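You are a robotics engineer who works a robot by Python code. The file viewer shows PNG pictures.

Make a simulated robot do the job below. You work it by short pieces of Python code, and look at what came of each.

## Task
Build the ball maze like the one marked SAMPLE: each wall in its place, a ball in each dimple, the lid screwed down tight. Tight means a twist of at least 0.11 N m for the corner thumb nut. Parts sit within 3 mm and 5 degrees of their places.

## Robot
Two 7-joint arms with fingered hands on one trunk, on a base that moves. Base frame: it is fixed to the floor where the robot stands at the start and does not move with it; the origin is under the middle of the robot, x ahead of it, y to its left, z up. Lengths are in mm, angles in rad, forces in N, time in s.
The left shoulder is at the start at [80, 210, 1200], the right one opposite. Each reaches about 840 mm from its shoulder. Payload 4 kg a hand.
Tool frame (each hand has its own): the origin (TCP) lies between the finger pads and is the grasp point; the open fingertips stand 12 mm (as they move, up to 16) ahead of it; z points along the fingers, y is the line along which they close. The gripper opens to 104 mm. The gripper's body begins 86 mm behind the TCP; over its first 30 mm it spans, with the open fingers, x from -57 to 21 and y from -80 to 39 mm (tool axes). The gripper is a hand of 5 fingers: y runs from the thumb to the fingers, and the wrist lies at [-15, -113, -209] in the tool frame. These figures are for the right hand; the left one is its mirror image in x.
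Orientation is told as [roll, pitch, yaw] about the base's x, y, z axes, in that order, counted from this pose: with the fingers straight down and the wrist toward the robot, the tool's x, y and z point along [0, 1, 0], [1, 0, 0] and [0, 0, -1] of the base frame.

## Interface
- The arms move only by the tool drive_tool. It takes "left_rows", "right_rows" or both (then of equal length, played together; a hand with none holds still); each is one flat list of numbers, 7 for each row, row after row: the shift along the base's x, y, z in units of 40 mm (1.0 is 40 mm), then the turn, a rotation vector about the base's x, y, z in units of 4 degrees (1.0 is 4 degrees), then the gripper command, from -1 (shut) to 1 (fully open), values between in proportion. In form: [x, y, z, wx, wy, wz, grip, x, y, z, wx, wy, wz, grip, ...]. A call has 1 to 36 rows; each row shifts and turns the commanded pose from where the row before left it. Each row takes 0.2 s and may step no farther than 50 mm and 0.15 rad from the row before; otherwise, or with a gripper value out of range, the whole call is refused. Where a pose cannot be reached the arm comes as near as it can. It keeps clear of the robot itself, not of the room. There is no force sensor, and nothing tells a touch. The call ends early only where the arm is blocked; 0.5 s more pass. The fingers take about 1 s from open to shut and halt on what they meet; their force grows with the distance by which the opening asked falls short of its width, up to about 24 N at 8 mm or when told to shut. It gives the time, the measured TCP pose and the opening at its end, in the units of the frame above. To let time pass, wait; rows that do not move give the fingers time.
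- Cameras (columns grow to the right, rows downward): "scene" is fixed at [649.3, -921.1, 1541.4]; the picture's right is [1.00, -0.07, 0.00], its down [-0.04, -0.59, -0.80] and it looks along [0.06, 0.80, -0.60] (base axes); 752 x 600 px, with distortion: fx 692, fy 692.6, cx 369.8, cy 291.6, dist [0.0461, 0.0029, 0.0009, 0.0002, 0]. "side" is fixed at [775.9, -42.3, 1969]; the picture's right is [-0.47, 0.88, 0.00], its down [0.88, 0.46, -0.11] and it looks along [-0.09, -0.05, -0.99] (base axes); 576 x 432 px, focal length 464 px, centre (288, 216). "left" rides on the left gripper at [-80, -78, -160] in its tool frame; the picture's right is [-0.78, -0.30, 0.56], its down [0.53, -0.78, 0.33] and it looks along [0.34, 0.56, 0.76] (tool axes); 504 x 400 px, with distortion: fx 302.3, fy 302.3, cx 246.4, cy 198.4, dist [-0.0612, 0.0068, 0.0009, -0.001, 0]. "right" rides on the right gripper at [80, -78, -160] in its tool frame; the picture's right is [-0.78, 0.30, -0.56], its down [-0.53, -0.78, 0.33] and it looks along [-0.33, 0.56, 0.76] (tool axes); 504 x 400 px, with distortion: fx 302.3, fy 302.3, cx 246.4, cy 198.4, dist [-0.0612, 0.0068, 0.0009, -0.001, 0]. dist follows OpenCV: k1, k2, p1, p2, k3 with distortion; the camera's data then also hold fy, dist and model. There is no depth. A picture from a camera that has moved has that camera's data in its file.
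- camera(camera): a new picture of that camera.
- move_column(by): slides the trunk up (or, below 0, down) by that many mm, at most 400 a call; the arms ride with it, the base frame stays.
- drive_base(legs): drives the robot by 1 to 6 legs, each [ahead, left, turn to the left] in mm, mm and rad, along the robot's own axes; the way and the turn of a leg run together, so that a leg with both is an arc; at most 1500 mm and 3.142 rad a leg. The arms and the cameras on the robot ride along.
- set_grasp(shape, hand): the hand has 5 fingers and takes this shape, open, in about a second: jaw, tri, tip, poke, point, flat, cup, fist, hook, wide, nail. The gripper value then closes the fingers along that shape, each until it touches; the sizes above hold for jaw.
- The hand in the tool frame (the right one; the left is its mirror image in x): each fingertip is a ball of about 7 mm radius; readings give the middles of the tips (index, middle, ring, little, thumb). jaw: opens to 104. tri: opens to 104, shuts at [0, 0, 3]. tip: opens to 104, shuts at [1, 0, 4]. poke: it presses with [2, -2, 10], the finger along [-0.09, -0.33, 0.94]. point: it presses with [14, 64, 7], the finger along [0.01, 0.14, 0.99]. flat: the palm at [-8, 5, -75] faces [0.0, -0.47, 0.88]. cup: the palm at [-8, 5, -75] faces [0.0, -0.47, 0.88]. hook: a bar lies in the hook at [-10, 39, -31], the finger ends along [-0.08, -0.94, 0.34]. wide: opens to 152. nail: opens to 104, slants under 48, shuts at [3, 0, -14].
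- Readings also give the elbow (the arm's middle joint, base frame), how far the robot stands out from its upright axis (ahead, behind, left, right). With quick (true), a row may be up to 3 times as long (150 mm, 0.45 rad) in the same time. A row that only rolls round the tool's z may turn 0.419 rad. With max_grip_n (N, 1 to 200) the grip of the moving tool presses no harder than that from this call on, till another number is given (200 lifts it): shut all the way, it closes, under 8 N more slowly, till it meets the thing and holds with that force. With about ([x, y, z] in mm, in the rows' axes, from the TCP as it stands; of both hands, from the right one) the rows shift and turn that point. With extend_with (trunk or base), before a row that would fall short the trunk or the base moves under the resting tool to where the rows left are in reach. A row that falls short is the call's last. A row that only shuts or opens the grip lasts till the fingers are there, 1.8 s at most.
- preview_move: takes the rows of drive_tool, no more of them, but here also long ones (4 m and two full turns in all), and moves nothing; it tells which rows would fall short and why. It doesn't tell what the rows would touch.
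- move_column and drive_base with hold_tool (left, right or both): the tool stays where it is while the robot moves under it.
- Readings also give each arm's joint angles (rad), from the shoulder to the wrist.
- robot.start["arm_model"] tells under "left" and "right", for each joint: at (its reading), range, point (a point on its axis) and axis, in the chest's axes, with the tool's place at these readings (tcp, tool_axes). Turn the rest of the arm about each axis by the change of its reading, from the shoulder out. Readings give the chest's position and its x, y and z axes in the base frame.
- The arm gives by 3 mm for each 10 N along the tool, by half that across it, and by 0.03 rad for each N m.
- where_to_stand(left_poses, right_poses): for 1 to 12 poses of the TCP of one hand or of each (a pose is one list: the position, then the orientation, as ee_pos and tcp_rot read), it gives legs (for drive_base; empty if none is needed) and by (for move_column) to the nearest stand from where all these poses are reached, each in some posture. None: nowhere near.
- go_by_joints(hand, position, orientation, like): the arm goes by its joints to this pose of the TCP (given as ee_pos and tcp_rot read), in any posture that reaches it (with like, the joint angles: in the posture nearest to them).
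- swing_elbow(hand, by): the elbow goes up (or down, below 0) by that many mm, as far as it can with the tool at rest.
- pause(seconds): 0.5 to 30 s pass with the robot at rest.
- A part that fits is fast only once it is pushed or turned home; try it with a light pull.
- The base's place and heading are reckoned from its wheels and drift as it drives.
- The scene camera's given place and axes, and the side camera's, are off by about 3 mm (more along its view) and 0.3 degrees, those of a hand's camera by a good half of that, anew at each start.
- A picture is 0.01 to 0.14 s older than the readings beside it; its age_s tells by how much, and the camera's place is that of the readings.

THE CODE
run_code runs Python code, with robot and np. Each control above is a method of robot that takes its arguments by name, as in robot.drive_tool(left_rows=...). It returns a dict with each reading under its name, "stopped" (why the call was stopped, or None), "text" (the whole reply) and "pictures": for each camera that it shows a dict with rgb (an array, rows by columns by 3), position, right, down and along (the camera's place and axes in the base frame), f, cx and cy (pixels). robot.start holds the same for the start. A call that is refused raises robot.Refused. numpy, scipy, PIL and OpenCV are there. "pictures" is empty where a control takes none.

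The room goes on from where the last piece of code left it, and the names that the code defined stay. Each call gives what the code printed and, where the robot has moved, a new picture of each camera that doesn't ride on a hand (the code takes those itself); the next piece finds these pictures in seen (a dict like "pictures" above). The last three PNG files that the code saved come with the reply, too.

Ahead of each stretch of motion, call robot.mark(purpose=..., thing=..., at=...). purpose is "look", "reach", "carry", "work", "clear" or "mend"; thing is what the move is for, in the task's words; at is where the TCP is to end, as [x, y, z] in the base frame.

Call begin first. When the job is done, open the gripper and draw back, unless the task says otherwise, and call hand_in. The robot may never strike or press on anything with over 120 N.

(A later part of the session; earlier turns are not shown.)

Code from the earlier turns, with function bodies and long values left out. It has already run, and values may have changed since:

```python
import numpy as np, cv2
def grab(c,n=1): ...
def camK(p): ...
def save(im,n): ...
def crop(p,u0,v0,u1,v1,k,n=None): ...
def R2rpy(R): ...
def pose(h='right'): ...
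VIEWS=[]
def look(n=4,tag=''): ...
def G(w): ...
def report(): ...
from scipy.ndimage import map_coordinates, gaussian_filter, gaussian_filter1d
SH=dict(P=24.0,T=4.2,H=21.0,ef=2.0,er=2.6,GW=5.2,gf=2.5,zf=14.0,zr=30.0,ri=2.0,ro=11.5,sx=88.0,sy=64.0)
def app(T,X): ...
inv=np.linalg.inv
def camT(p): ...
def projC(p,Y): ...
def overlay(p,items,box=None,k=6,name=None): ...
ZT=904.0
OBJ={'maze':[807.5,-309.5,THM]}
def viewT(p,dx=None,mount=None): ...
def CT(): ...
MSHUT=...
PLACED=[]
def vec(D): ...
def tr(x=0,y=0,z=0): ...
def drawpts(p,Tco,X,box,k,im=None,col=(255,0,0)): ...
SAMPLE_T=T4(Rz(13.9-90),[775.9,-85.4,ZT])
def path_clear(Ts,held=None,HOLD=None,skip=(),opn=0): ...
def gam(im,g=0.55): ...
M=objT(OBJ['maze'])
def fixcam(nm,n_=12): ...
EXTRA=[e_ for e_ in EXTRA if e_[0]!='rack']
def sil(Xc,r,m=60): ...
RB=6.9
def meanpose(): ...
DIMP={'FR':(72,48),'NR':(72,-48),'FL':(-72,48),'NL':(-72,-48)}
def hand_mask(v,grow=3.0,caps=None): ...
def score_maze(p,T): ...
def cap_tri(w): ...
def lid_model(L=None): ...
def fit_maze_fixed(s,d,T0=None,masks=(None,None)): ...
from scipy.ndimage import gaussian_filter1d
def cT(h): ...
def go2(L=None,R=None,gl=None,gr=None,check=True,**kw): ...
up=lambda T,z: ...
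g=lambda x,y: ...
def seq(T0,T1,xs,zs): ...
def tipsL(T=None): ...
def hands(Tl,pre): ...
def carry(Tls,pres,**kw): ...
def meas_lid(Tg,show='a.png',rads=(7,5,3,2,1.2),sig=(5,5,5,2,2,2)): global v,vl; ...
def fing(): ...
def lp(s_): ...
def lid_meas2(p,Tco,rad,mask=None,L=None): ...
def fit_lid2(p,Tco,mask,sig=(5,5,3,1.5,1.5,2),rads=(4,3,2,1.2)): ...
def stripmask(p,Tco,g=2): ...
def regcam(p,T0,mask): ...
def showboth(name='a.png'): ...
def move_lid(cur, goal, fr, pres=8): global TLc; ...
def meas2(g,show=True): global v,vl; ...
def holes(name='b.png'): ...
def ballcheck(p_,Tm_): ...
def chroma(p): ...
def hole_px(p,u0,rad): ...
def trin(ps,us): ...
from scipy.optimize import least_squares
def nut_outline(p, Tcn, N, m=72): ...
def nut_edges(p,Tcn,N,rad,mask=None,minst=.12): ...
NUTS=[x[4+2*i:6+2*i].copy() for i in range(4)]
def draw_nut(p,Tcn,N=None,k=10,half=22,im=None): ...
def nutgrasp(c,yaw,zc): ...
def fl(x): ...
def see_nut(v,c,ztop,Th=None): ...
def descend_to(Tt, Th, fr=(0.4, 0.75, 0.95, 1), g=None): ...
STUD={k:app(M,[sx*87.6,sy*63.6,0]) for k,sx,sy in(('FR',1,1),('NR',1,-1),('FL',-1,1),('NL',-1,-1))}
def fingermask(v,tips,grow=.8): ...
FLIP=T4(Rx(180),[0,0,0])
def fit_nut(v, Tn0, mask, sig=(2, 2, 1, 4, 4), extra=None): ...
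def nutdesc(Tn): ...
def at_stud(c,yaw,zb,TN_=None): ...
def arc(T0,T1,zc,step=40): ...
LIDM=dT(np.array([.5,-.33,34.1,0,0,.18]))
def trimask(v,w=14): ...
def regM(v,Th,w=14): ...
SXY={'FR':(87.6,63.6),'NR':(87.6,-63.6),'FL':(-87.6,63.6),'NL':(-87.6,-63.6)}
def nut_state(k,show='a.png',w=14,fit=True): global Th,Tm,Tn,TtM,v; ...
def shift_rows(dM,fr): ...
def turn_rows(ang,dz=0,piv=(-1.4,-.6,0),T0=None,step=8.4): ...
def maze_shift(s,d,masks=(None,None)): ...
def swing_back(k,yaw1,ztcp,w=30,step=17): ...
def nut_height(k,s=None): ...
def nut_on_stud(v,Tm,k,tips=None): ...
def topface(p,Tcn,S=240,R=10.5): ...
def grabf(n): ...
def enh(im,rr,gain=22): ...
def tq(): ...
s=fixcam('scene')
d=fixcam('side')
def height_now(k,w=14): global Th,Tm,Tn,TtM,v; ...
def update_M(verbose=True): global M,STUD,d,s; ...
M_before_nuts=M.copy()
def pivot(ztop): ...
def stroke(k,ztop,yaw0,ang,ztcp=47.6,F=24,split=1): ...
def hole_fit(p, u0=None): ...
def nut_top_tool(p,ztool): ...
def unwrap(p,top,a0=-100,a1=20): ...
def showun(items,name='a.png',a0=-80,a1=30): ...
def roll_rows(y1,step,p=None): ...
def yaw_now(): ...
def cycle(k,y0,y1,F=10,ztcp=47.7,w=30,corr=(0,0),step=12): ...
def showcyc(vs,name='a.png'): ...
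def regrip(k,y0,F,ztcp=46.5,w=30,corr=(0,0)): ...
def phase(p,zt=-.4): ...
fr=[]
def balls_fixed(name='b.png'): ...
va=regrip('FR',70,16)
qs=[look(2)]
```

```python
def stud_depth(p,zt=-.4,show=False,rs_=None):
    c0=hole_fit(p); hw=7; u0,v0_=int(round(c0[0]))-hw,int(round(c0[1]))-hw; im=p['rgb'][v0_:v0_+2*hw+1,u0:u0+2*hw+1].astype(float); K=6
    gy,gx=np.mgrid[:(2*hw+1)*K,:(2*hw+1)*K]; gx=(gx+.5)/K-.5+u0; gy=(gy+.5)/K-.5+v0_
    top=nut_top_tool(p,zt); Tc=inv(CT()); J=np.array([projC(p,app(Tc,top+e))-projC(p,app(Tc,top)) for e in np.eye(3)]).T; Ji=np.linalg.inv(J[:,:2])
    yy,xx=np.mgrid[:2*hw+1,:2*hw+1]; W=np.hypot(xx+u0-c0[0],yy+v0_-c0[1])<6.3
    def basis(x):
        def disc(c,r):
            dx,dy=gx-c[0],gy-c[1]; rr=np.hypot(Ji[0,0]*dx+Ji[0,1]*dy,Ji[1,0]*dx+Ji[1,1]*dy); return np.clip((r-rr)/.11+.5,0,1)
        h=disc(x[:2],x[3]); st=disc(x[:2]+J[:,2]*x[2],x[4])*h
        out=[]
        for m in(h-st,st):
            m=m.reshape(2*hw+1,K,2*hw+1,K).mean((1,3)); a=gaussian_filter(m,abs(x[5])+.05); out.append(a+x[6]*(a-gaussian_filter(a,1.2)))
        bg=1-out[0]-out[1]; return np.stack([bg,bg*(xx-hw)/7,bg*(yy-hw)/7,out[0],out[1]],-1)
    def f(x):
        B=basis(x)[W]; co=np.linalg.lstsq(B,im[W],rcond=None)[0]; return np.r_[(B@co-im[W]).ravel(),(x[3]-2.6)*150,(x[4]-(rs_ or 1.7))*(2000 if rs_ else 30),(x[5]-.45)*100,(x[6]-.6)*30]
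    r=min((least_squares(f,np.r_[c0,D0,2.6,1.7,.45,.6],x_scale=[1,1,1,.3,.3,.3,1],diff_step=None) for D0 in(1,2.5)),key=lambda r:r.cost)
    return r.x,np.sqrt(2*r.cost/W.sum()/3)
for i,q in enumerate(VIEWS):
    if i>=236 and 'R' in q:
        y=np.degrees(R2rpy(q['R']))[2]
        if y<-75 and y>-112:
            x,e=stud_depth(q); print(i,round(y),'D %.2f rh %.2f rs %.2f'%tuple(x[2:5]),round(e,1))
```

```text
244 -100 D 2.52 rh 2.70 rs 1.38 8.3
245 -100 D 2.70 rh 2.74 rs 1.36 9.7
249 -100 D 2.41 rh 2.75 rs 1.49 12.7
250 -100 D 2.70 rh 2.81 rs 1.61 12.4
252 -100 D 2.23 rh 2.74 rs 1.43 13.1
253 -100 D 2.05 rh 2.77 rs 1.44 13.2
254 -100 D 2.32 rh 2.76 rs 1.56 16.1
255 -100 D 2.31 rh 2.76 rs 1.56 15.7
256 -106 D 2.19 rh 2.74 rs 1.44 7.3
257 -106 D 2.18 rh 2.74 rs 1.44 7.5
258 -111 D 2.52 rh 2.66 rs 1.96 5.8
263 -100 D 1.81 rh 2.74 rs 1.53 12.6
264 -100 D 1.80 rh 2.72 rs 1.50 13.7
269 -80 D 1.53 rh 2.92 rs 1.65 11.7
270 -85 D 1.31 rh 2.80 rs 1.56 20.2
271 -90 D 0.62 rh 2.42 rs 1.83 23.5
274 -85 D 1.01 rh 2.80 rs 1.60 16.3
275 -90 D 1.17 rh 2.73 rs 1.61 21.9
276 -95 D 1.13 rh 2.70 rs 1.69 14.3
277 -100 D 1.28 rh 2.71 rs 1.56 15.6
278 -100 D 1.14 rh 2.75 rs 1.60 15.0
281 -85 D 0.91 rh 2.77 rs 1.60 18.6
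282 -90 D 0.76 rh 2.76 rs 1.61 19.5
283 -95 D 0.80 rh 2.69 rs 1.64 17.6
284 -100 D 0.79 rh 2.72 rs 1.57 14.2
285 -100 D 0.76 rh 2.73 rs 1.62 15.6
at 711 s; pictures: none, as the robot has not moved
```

```python
def stud_depth2(p,Tcw,top,rs_=1.6,rh=2.73):
    # top: guess of the nut's top centre in a frame with z up; Tcw: that frame -> camera
    top=np.array(top,float); u=projC(p,app(Tcw,top)); J=np.array([projC(p,app(Tcw,top+e))-u for e in np.diag([1.,1,-1])]).T; Ji=np.linalg.inv(J[:,:2]); sc=np.sqrt(abs(np.linalg.det(J[:,:2])))
    a=p['rgb'].astype(float); yb=gaussian_filter((a[...,0]+a[...,1])/2-a[...,2],sc*1.0); ys,xs=np.mgrid[:a.shape[0],:a.shape[1]]; inb=gaussian_filter((chroma(p)>.4).astype(float),3*sc)>.65
    m=inb&(np.hypot(xs-u[0],ys-u[1])<4.5*sc)
    if not m.any(): return None
    j=np.argmin(np.where(m,yb,1e9)); c0=np.array([xs.ravel()[j],ys.ravel()[j]],float)
    hw=int(5*sc)+1; u0,v0_=int(c0[0])-hw,int(c0[1])-hw
    if u0<0 or v0_<0 or u0+2*hw>=a.shape[1] or v0_+2*hw>=a.shape[0]: return None
    im=a[v0_:v0_+2*hw+1,u0:u0+2*hw+1]; K=6
    gy,gx=np.mgrid[:(2*hw+1)*K,:(2*hw+1)*K]; gx=(gx+.5)/K-.5+u0; gy=(gy+.5)/K-.5+v0_; yy,xx=np.mgrid[:2*hw+1,:2*hw+1]
    dx,dy=xx+u0-c0[0],yy+v0_-c0[1]; W=np.hypot(Ji[0,0]*dx+Ji[0,1]*dy,Ji[1,0]*dx+Ji[1,1]*dy)<4.8
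    def basis(x):
        def disc(c,r):
            dx,dy=gx-c[0],gy-c[1]; rr=np.hypot(Ji[0,0]*dx+Ji[0,1]*dy,Ji[1,0]*dx+Ji[1,1]*dy); return np.clip((r-rr)/.11+.5,0,1)
        h=disc(x[:2],rh); st=disc(x[:2]+J[:,2]*x[2],rs_)*h; out=[]
        for m in(h-st,st):
            m=m.reshape(2*hw+1,K,2*hw+1,K).mean((1,3)); a=gaussian_filter(m,abs(x[3])+.05); out.append(a+x[4]*(a-gaussian_filter(a,1.2)))
        bg=1-out[0]-out[1]; return np.stack([bg,bg*(xx-hw)/hw,bg*(yy-hw)/hw,out[0],out[1]],-1)
    def f(x):
        B=basis(x)[W]; co=np.linalg.lstsq(B,im[W],rcond=None)[0]; return np.r_[(B@co-im[W]).ravel(),(x[3]-.45)*100,(x[4]-.6)*30]
    r=min((least_squares(f,np.r_[c0,D0,.45,.6],x_scale=[1,1,1,.3,1]) for D0 in(.7,2.2)),key=lambda r:r.cost)
    return r.x,np.sqrt(2*r.cost/W.sum()/3)
print(SAMPLE_T.round(1))
cand=[]
for i,q in enumerate(VIEWS[:232]):
    Tcw=inv(viewT(dict(q,dx=np.zeros(6))))
    for kk in SXY:
        X=app(SAMPLE_T,[*SXY[kk],0]); X[2]=ZT+48; Yc=app(Tcw,X); C=inv(Tcw)[:3,3]; dist=np.linalg.norm(Yc); ob=np.degrees(np.arccos((C[2]-X[2])/dist))
        if Yc[2]>50 and dist<235 and 28<ob<48:
            u=projC(q,Yc)
            if 20<u[0]<484 and 20<u[1]<380 and chroma(q)[int(u[1])-8:int(u[1])+9,int(u[0])-8:int(u[0])+9].mean()>.6: cand.append((dist,i,kk,X,Tcw,ob))
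cand.sort(key=lambda z:z[0]); print(len(cand)); ims=[]
for dist,i,kk,X,Tcw,ob in cand[:16]:
    r_=stud_depth2(VIEWS[i],Tcw,X)
    if r_: 
        print(i,kk,round(dist),round(ob),r_[0][2].round(2),round(r_[1],1)); c=r_[0][:2].astype(int); ims.append(gam(crop(VIEWS[i],c[0]-12,c[1]-12,c[0]+12,c[1]+12,10)))
for i in (244,250,252,264,277,284,285,279):
    q=VIEWS[i]; top=nut_top_tool(q,-.4); r_=stud_depth2(q,inv(CT())@FLIP,app(FLIP,top)); print('mine',i,r_[0][2].round(2))
ims=ims[:16]+[ims[0]*0]*(16-len(ims[:16])); save(np.vstack([np.hstack(ims[:8]),np.hstack(ims[8:])]),'a.png')
```

```text
[[  0.2   1.    0.  775.9]
 [ -1.    0.2  -0.  -85.4]
 [ -0.    0.    1.  900.6]
 [  0.    0.    0.    1. ]]
15
17 NR 142 32 1.1 6.8
18 NR 142 31 1.12 6.7
19 NR 143 31 1.09 6.7
20 NR 143 31 1.1 6.5
23 NR 153 36 1.11 5.9
22 NR 155 34 1.08 5.7
21 NR 158 34 1.13 6.6
188 NR 182 41 1.23 3.3
184 NR 188 40 1.03 6.0
197 NR 190 35 1.27 3.9
196 NR 190 36 1.27 4.0
177 NR 192 41 1.08 4.8
195 NR 194 34 1.09 4.2
27 NR 225 44 1.08 4.3
102 FR 226 44 1.07 5.2
mine 244 2.92
mine 250 2.72
mine 252 2.52
mine 264 1.85
mine 277 1.32
mine 284 0.82
mine 285 0.84
mine 279 1.18
at 711 s; pictures: a.png
```

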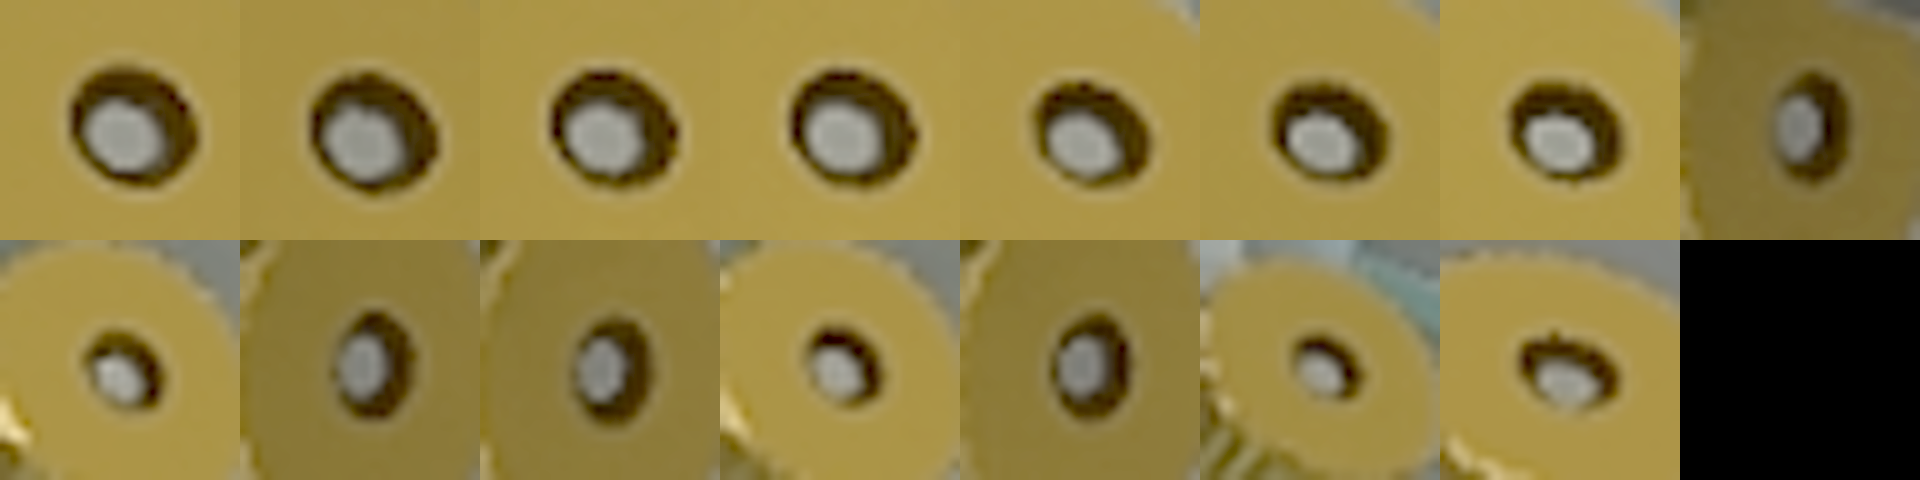

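```python
def nutread(p,zt=-.4,verbose=True):
    top=nut_top_tool(p,zt); r_=stud_depth2(p,inv(CT())@FLIP,app(FLIP,top)); uh=r_[0][:2]
    ry=CT()[:3,:3]@np.r_[cv2.undistortPoints(uh.reshape(1,1,2),*camK(p)).ravel(),1]; o=CT()[:3,3]; top=o+ry*(zt-o[2])/ry[2]
    A,im=unwrap(p,top,-52,-2); pr=np.log(im[8:30]+10).mean(0); pr=pr-gaussian_filter1d(pr,24,mode='nearest'); w=np.hanning(len(A))
    z=(pr*w*np.exp(-1j*np.radians(A)*27)).sum()/w.sum(); ph=-np.degrees(np.angle(z))/27; yaw=np.degrees(R2rpy(p['R']))[2]
    if verbose: print('  yaw %.1f  depth %.2f  knurl in hand %.1f  in room %.1f  amp %.3f'%(yaw,r_[0][2],ph%13.33,(ph-yaw)%13.33,abs(z)),top[:2].round(2))
    return r_[0][2],(ph-yaw)%13.33,top
for i in list(range(274,279))+list(range(281,286)): nutread(VIEWS[i])
print()
qs=[look(3)]; nutread(qs[-1])
for y1 in (-105,-110,-115):
    go2(None,roll_rows(y1,5)); tq(); qs.append(look(3)); nutread(qs[-1])
save(np.hstack([gam(crop(q,215,225,275,285,8)) for q in qs]),'a.png')
```

```text
yaw -85.0  depth 1.03  knurl in hand 7.7  in room 12.7  amp 0.071 [ 0.5  -1.42]
  yaw -89.9  depth 1.21  knurl in hand 10.1  in room 6.7  amp 0.089 [ 0.7  -1.32]
  yaw -94.8  depth 1.22  knurl in hand 9.4  in room 10.9  amp 0.089 [ 0.88 -1.41]
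  yaw -99.8  depth 1.32  knurl in hand 9.3  in room 2.4  amp 0.074 [ 0.78 -1.52]
  yaw -99.8  depth 1.18  knurl in hand 9.2  in room 2.3  amp 0.075 [ 1.03 -1.58]
  yaw -85.1  depth 0.94  knurl in hand 6.9  in room 12.1  amp 0.061 [ 0.77 -1.64]
  yaw -90.0  depth 0.80  knurl in hand 9.3  in room 5.9  amp 0.071 [ 1.1  -1.74]
  yaw -95.1  depth 0.89  knurl in hand 8.7  in room 10.5  amp 0.082 [ 1.13 -1.36]
  yaw -99.7  depth 0.82  knurl in hand 5.0  in room 11.4  amp 0.065 [ 1.13 -1.25]
  yaw -99.7  depth 0.84  knurl in hand 5.9  in room 12.3  amp 0.067 [ 1.24 -1.21]

  yaw -99.7  depth 0.85  knurl in hand 9.0  in room 2.1  amp 0.089 [ 1.22 -1.29]
t 714.9 yaw cmd -105.0 lag 0.19 tcp-cmd [ 0.3 -0.8  1.9] w 10.7 [[8.8, 10.7, 4.8], [-7.9, 10.3, 3.7], [-0.6, -15.6, 1.9]]
  yaw -104.7  depth 0.79  knurl in hand 6.5  in room 4.5  amp 0.086 [ 0.89 -1.47]
t 717.0 yaw cmd -110.0 lag 0.04 tcp-cmd [0.3 0.  2. ] w 10.5 [[9.3, 10.4, 4.1], [-9.3, 10.7, 4.0], [-0.6, -15.6, 1.9]]
  yaw -110.0  depth 0.74  knurl in hand 2.6  in room 6.0  amp 0.061 [ 0.84 -1.1 ]
t 718.9 yaw cmd -115.0 lag 0.13 tcp-cmd [ 1.5 -1.2  1.5] w 10.6 [[9.1, 10.8, 3.6], [-9.3, 10.7, 4.0], [1.8, -15.0, 1.0]]
  yaw -114.8  depth 0.74  knurl in hand 12.5  in room 7.4  amp 0.054 [-0.12 -1.46]
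at 719 s; pictures: scene, side, a.png
```

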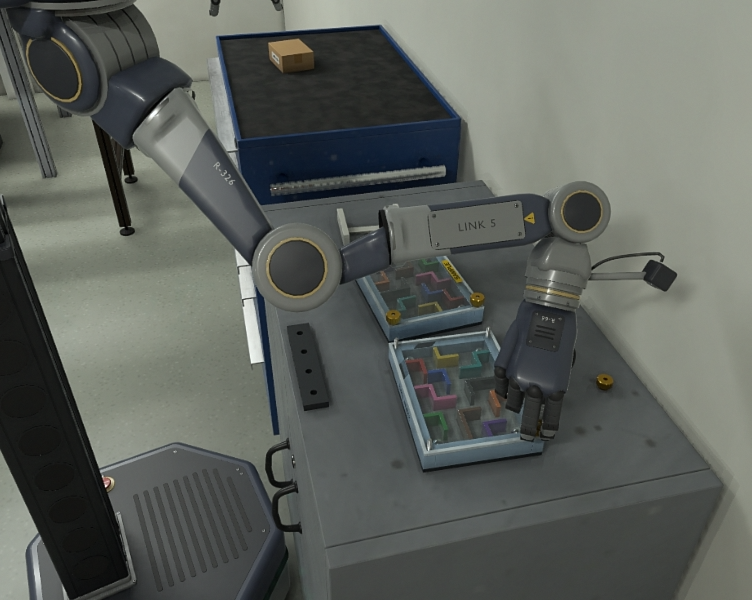

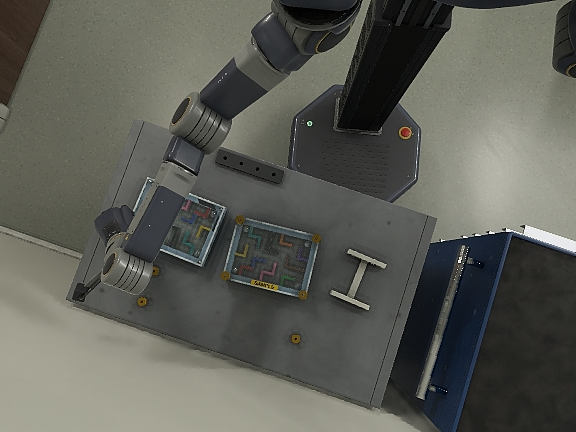

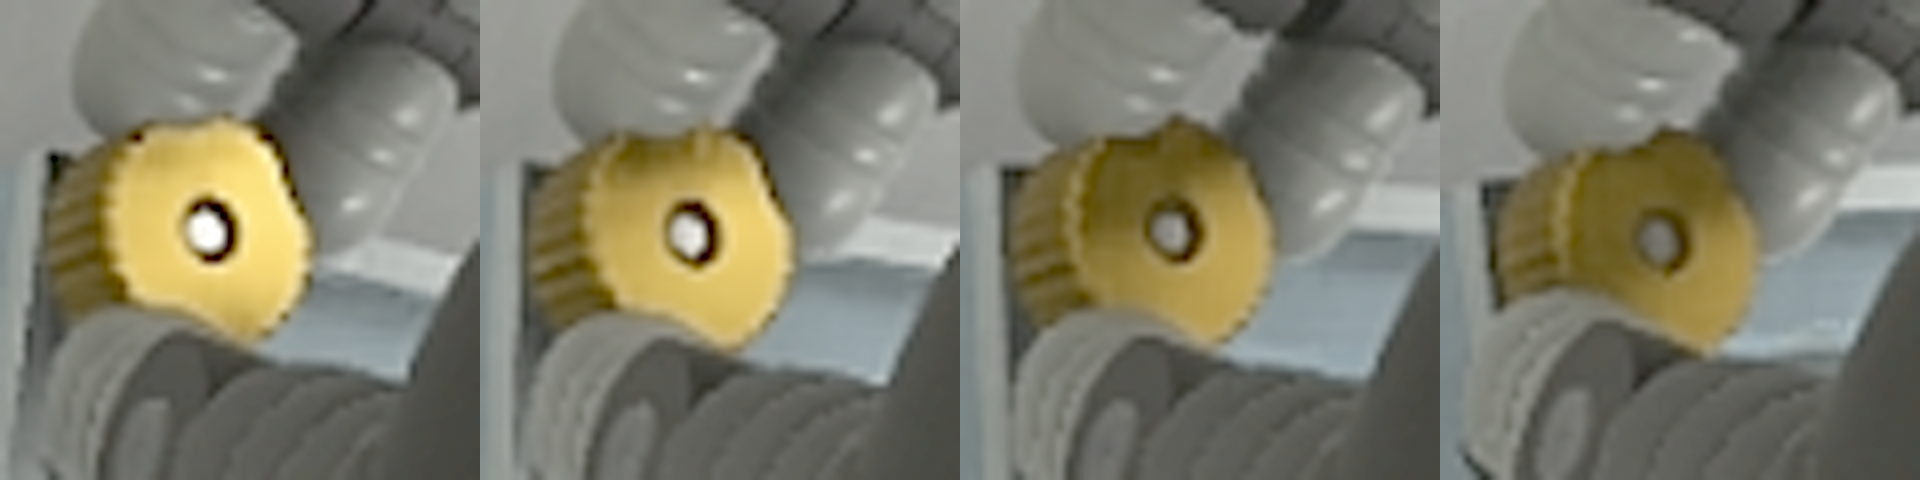

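```python
update_M()
va=regrip('FR',0,24,ztcp=45.8); nutread(va); qs=[look(2)]; nutread(qs[-1])
for y1 in (-80,-86,-92,-98):
    go2(None,roll_rows(y1,9 if y1==-80 else 6)); tq(); qs.append(look(2)); nutread(qs[-1])
qs.append(look(2)); nutread(qs[-1])
save(np.vstack([np.hstack([gam(crop(q,215,225,275,285,10)) for q in qs[i:i+3]]) for i in(0,3)]),'a.png')
update_M()
```

```text
maze shift [ 0.22 -0.12 -0.15] [0.09 0.08 0.08] 0.25
t 730.8 yaw cmd 0.0 lag -0.03 tcp-cmd [0.6 0.5 0.7] w 9.1 [[10.8, 9.3, 3.8], [-8.1, 11.9, 3.9], [-0.7, -14.4, 2.5]]
  yaw -0.2  depth 0.88  knurl in hand 4.2  in room 4.4  amp 0.007 [-0.37 -1.21]
  yaw -0.1  depth 0.76  knurl in hand 5.2  in room 5.2  amp 0.009 [-0.97 -0.07]
t 734.8 yaw cmd -80.0 lag -0.24 tcp-cmd [ 0.7 -4.1  3.7] w 1.3 [[6.5, 6.7, 3.3], [-8.8, 0.4, -0.6], [2.3, 3.5, -1.8]]
Traceback (most recent call last):
  File "code333", line 5, in <module>
    go2(None,roll_rows(y1,9 if y1==-80 else 6)); tq(); qs.append(look(2)); nutread(qs[-1])
                                                                           ~~~~~~~^^^^^^^^
  File "code332", line 3, in nutread
    top=nut_top_tool(p,zt); r_=stud_depth2(p,inv(CT())@FLIP,app(FLIP,top)); uh=r_[0][:2]
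                                                                               ~~^^^
TypeError: 'NoneType' object is not subscriptable
at 735 s; pictures: scene, side
```

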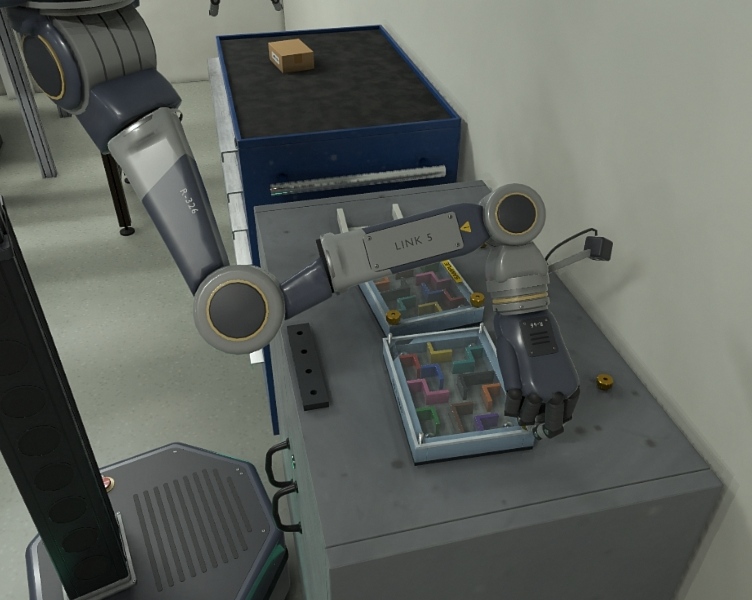

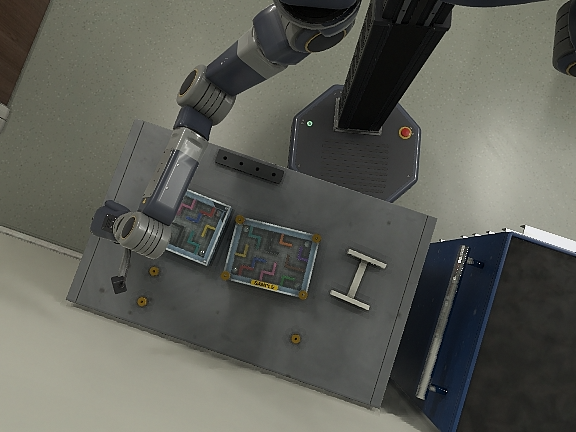

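```python
s=fixcam('scene'); d=fixcam('side'); v=look(4)
save(gam(crop(v,130,150,400,400,4)),'a.png')
save(gam(np.vstack([crop(s,340,230,580,480,5)])),'b.png')
save(gam(crop(d,110,160,340,310,7)),'c.png')
```

```text
at 743 s; pictures: a.png, b.png, c.png
```

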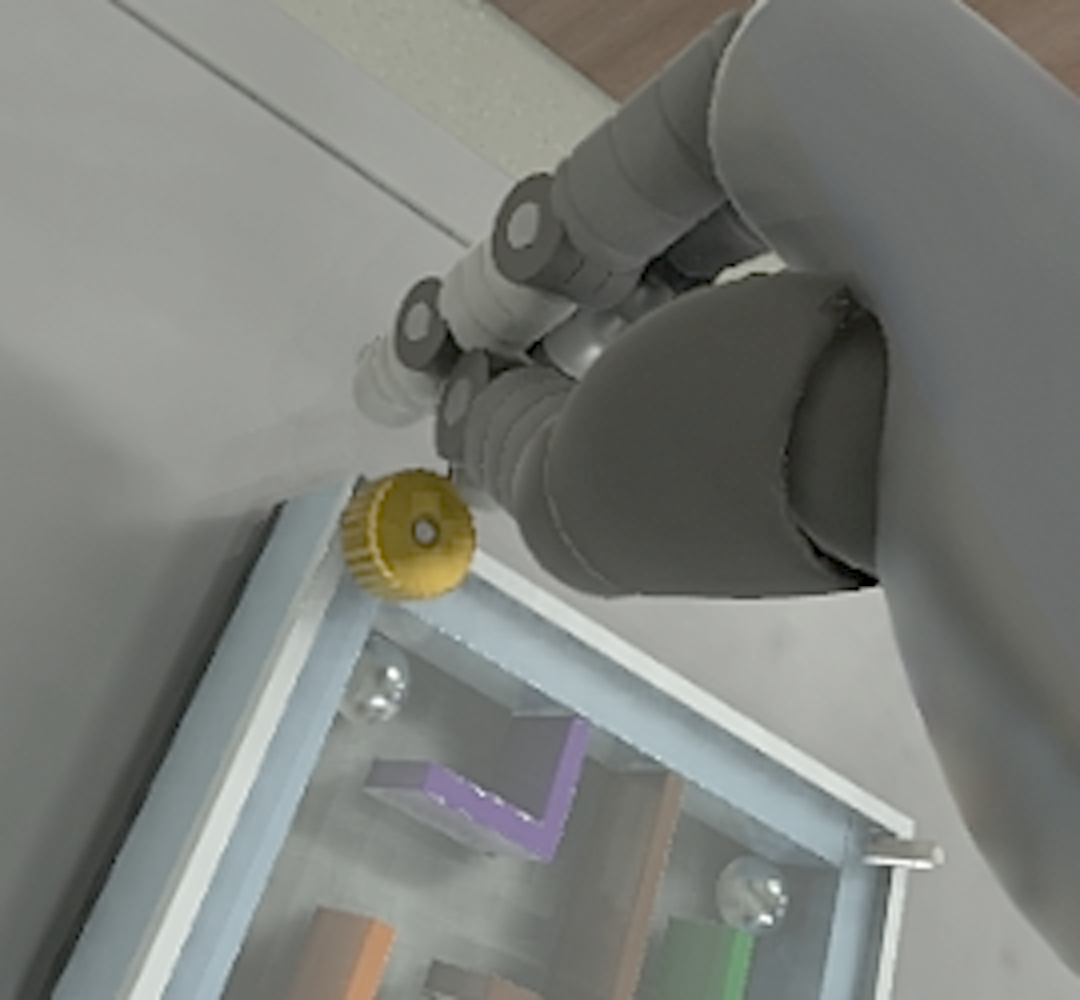

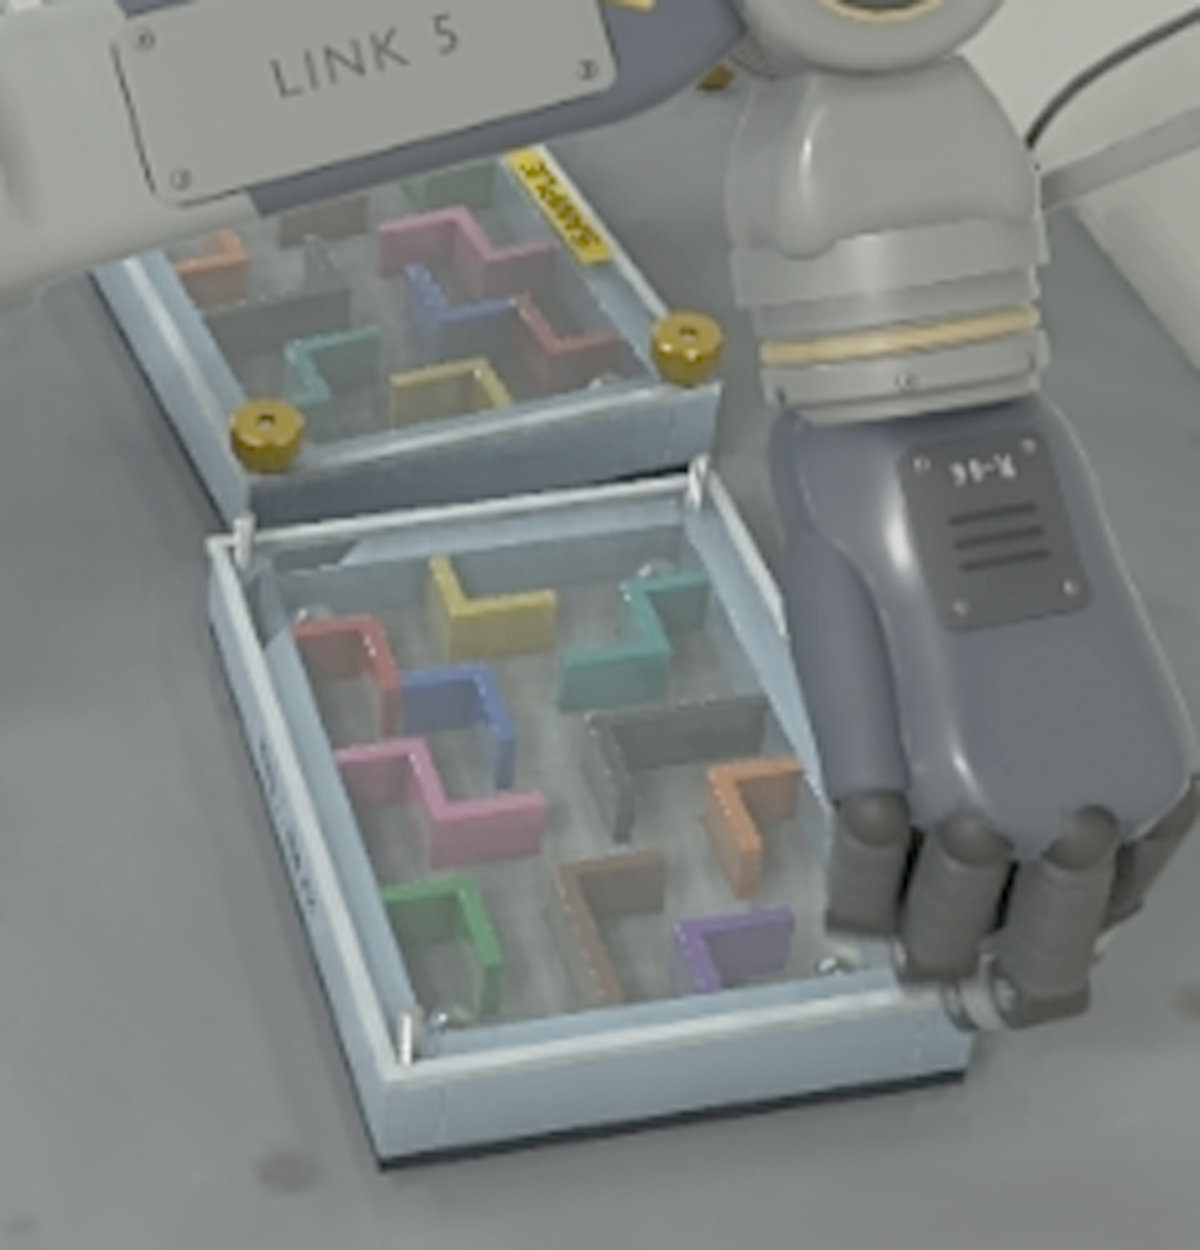

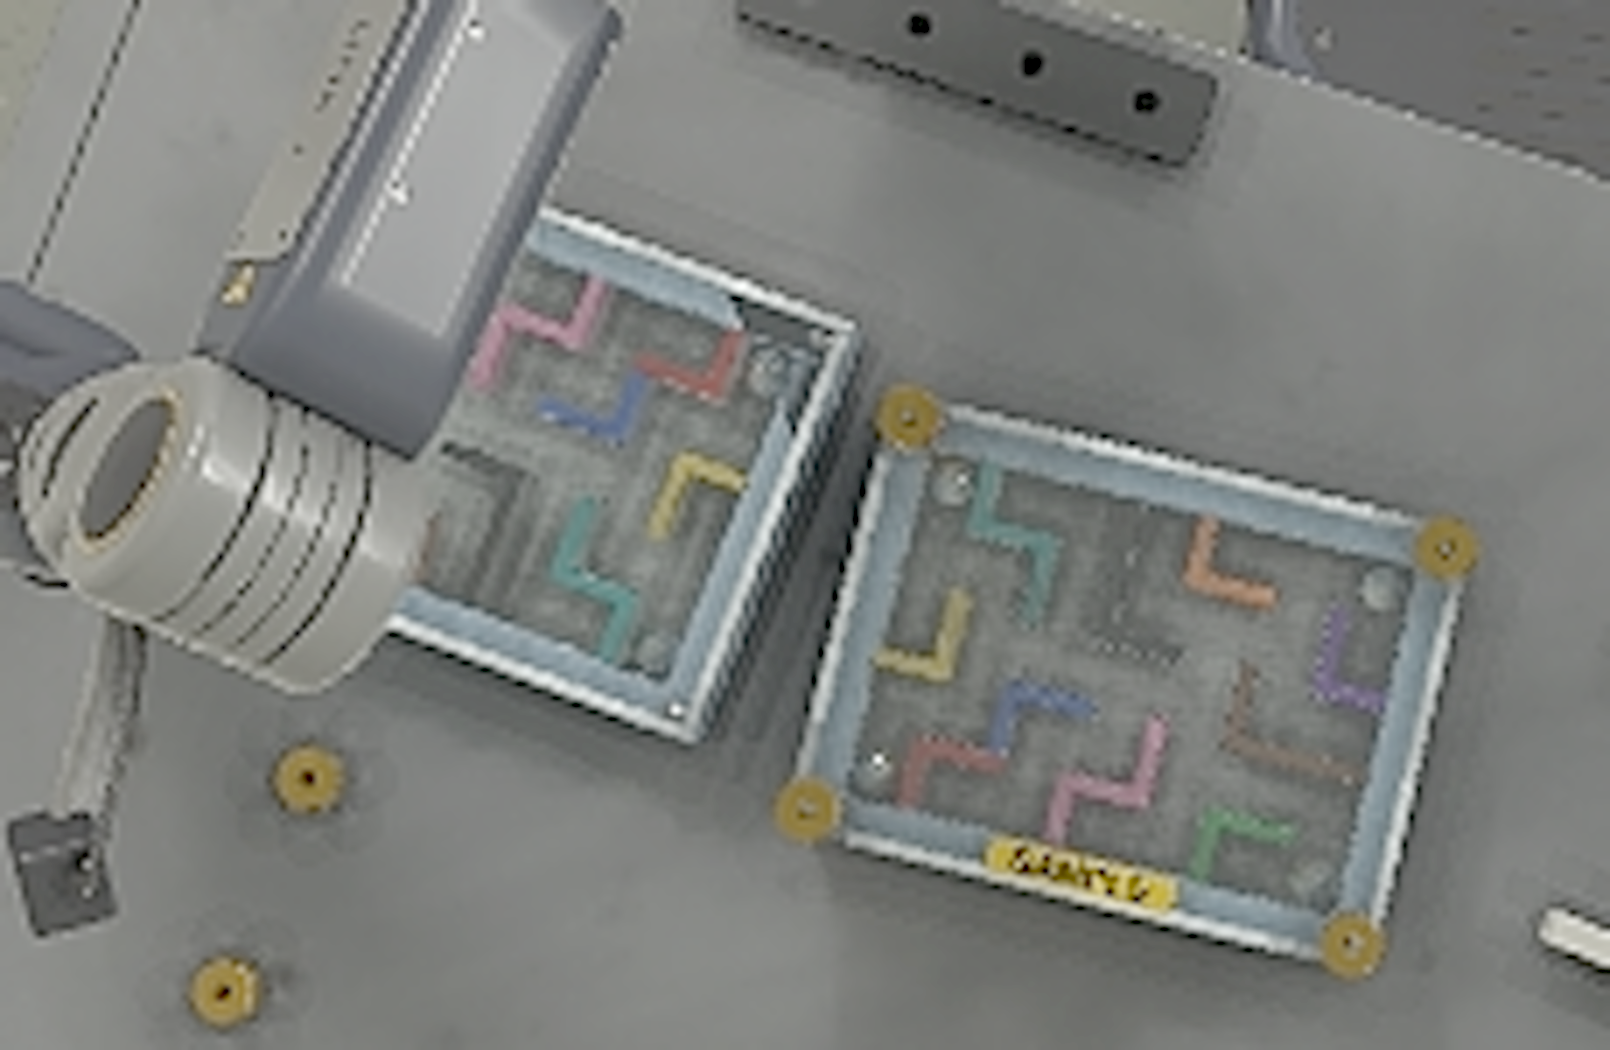

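```python
bestfit=None
for dx in (-14,-11,-8):
    for dy in (-11,-8):
        T,x=fit_maze_fixed(s,d,M@tr(dx,dy,0))
        Tc=inv(viewT(dict(s,dx=np.zeros(6))))@T; sc_=score_maze(dict(s,dx=np.zeros(6),placed=list(PLACED),mask=None),Tc)
        if bestfit is None or sc_>bestfit[0]: bestfit=(sc_,T)
print(bestfit[0],vec(inv(M)@bestfit[1]).round(2)); M=bestfit[1]; update_M(); print(vec(inv(M_before_nuts)@M).round(2))
balls_fixed('b.png')
Th=meanpose(); mk=hand_mask(v,4,cap_tri(-10)[:15])|MSHUT; T0=inv(Th@CT())@M; Tm=regcam(v,T0,mk|stripmask(v,T0@LIDM,3))
print('nut in tool',app(CT()@Tm,[*SXY['FR'],47.7]).round(1))
r_=stud_depth2(v,Tm,[*SXY['FR'],47.7]); print('depth',r_[0][2])
ims=ballcheck(v,Tm); save(gam(np.hstack(ims)),'c.png')
def lid_fixed(s):
    q=dict(s); q.pop('gr',None); Tcm=inv(camT(s))@M; T,m,r=fit_lid2(q,Tcm@LIDM,None,sig=(.7,.7,2,1,1,.3),rads=(2,1.5,1.0)); L=inv(Tcm)@T
    print('lid',vec(L).round(2),{k:round(app(L,[*SXY[k],0])[2],1) for k in SXY}); return T
T=lid_fixed(s); A,B,bx=lid_model(); kk=[i for i in range(16) if (i//4)%2==0]
save(gam(overlay(s,[(T,(A[kk],B[kk],[]))],(370,310,550,470),7)),'a.png')
```

```text
maze shift [ 1.25  0.07 -0.17] [0.09 0.1  0.09] 0.27
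maze shift [1.28 1.7  0.29] [0.08 0.07 0.07] 0.22
maze shift [-1.73 -0.01 -0.12] [0.09 0.1  0.09] 0.28
maze shift [-1.72  1.7   0.29] [0.08 0.07 0.07] 0.22
maze shift [-0.01  0.31 -0.55] [0.16 0.1  0.1 ] 0.36
maze shift [0.06 1.75 0.35] [0.16 0.07 0.08] 0.26
4.559518320997725 [-12.72  -6.3    0.     0.     0.     0.29]
maze shift [-0.16  0.04  0.06] [0.08 0.07 0.08] 0.22
[-9.95 -4.48  0.    0.    0.    0.43]
 reg [np.float64(5.25), np.float64(5.25), np.float64(5.25), np.float64(5.25), np.float64(5.25), np.float64(5.25)] [-0.22  0.65  0.7  -0.   -0.1  -0.23]
nut in tool [ -3.1 -19.    0.7]
depth 0.40055277353464147
lid [ 0.87 -0.75 33.92  0.02  0.18 -0.05] {'FR': np.float64(33.7), 'NR': np.float64(33.6), 'FL': np.float64(34.2), 'NL': np.float64(34.2)}
at 749 s; pictures: b.png, c.png, a.png
```

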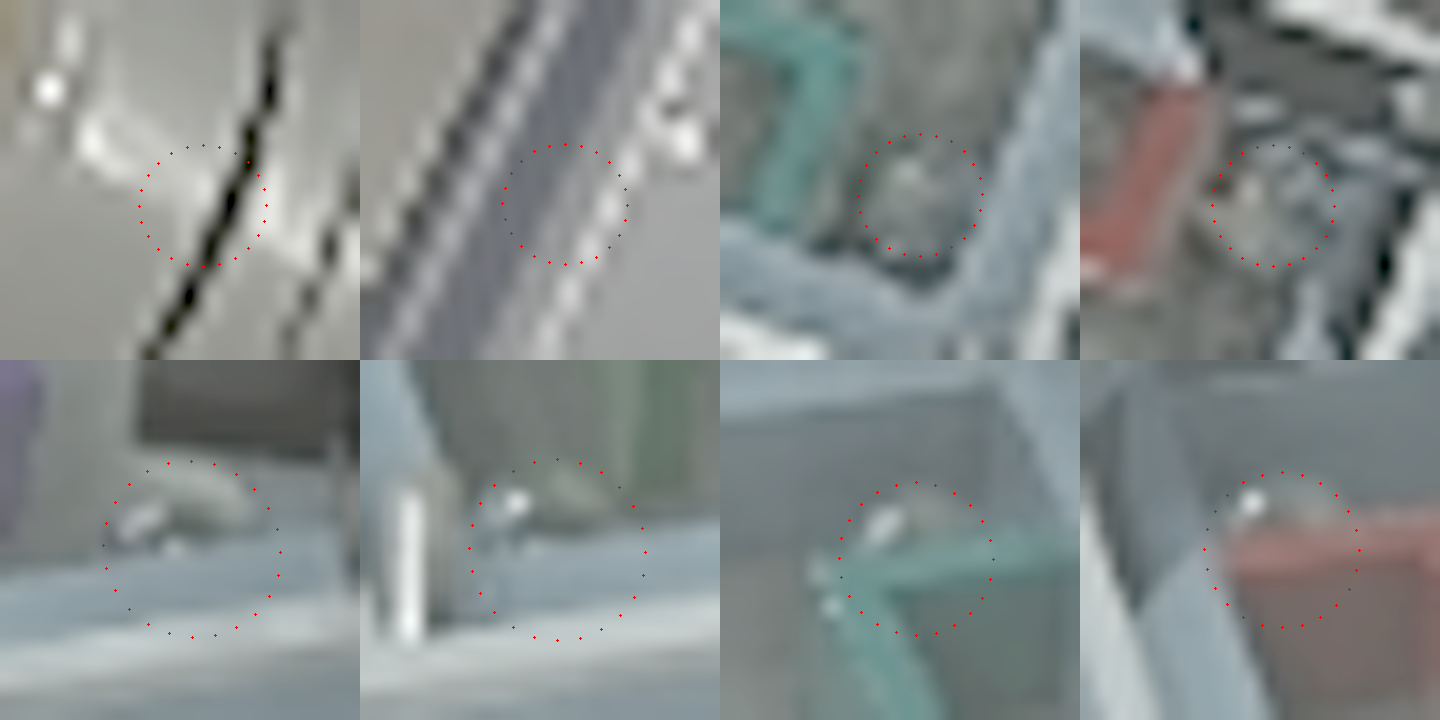

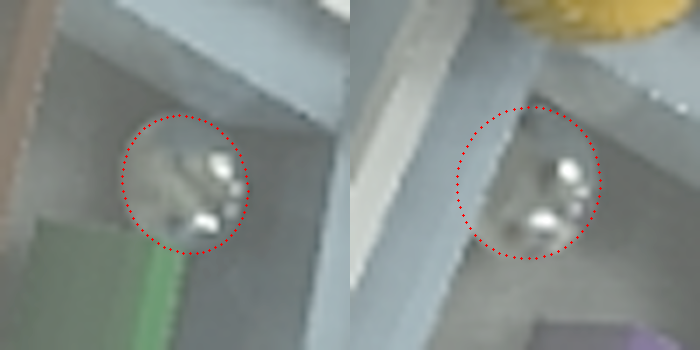

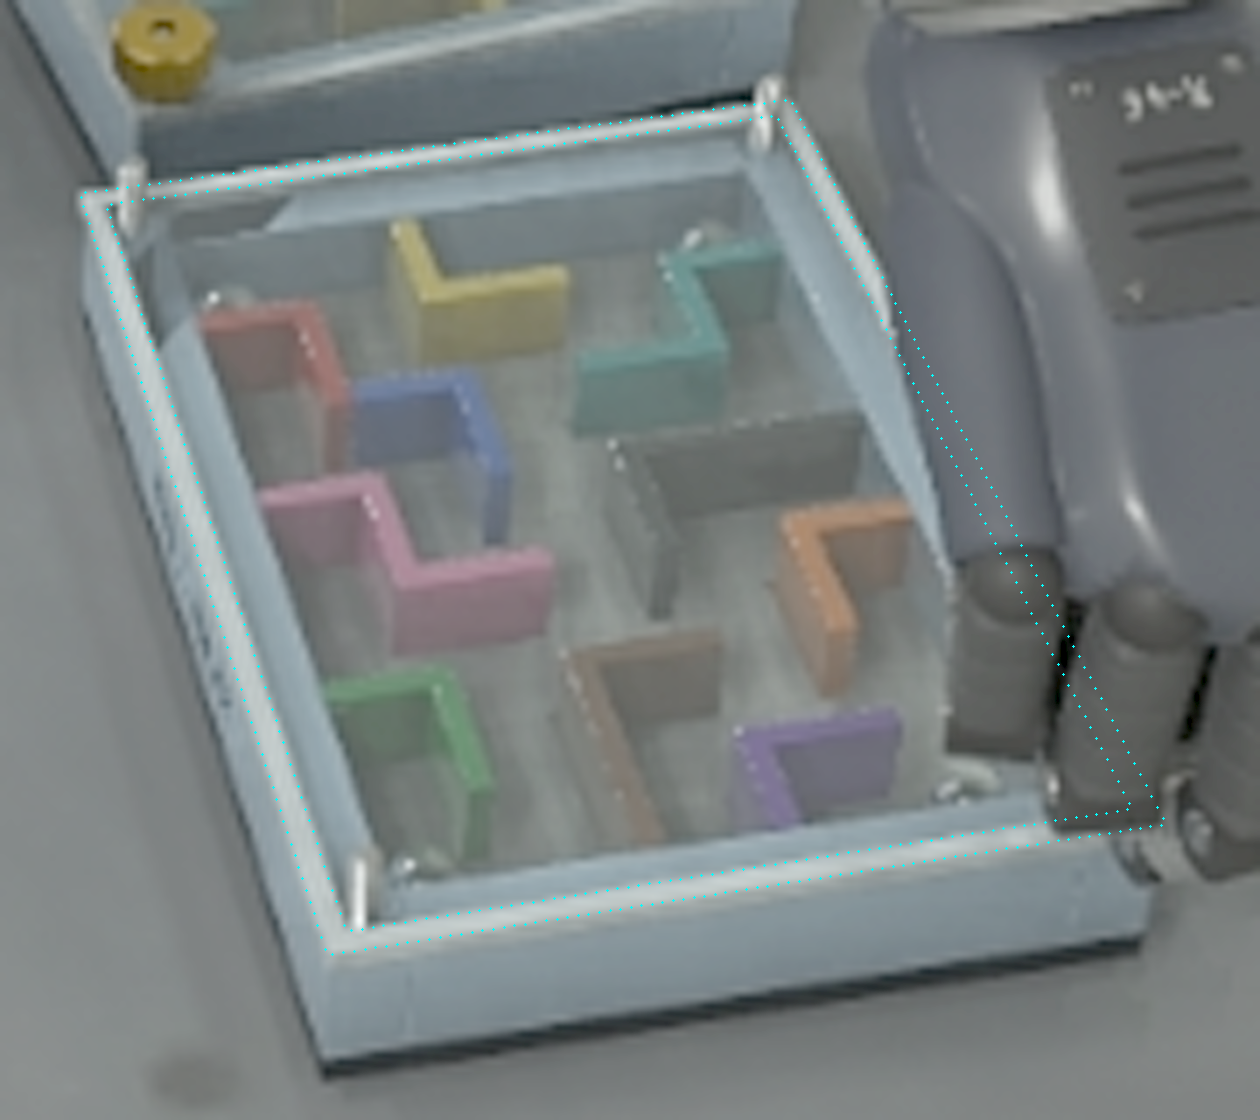

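```python
EXTRA[:]=[e for e in EXTRA if e[0]!='nut0']
def add_nut(k):
    EXTRA[:]=[e for e in EXTRA if e[0]!='on'+k]; c=STUD[k]; EXTRA.append(('on'+k,(c[0]-10,c[1]-10,ZT+34),(c[0]+10,c[1]+10,ZT+48.5)))
add_nut('FR'); OBJ['maze']=np.array([M[0,3],M[1,3],np.degrees(np.arctan2(M[1,0],M[0,0]))])
T0=cT('right'); TG=nutgrasp(NUTS[1],-20,ZT+10); T1=up(TG,34)
Ts=[up(T0,5),up(T0,14),up(T0,25)]+arc(up(T0,25),T1,ZT+80); N=len(Ts)
gs=[-1,-1,-1]+list(np.interp(np.arange(1,N-2),[0,4],[G(0),G(34)]))
CAP2=cap_tri(34); print(N,path_clear(Ts[3:],skip=('nut1',)),path_clear([TG],skip=('nut1','table')))
robot.mark(purpose='reach',thing='corner thumb nut',at=[float(x) for x in TG[:3,3]])
go2(None,Ts,None,gs,max_grip_n=10); report()
v=look(); P,uh,Th=see_nut(v,NUTS[1],ZT+13.8); print(P.round(2))
update_M(); balls_fixed('b.png'); save(gam(crop(v,0,0,504,400,2)),'a.png')
```

```text
12 [(19.5, 0, 'thumbtip', 'onFR'), (24.6, 0, 'thumbtip', 'stud'), (27.2, 8, 'thumbtip', 'rim'), (36.3, 8, 'idxtip', 'table')] [(12.8, 0, 'th2', 'rim'), (22.0, 0, 'idx2', 'nut2'), (28.0, 0, 'th2', 'orange'), (29.0, 0, 'th2', 'black')]
t 752.2 tcp [ 923.9 -303.1  950.3] [ -0.06   0.17 -19.94] | cam [ 926.2 -304.2  949.8] [ -0.08   0.06 -20.06] | cmd [ 925.6 -305.5  948.1] [  0.   0. -20.] 
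  w 32.5 tips [9.3, 24.0, 3.5] [0.4, -24.8, 2.8] elbow [529.8, -351.7, 1089.5] q [1.272, 0.771, -1.1, 1.396, 0.335, -1.213, 0.592] chest z 1310.3
[ 926.11 -304.65  914.44]
maze shift [-0.03 -0.07 -0.03] [0.08 0.07 0.07] 0.21
at 756 s; pictures: scene, side, b.png, a.png
```

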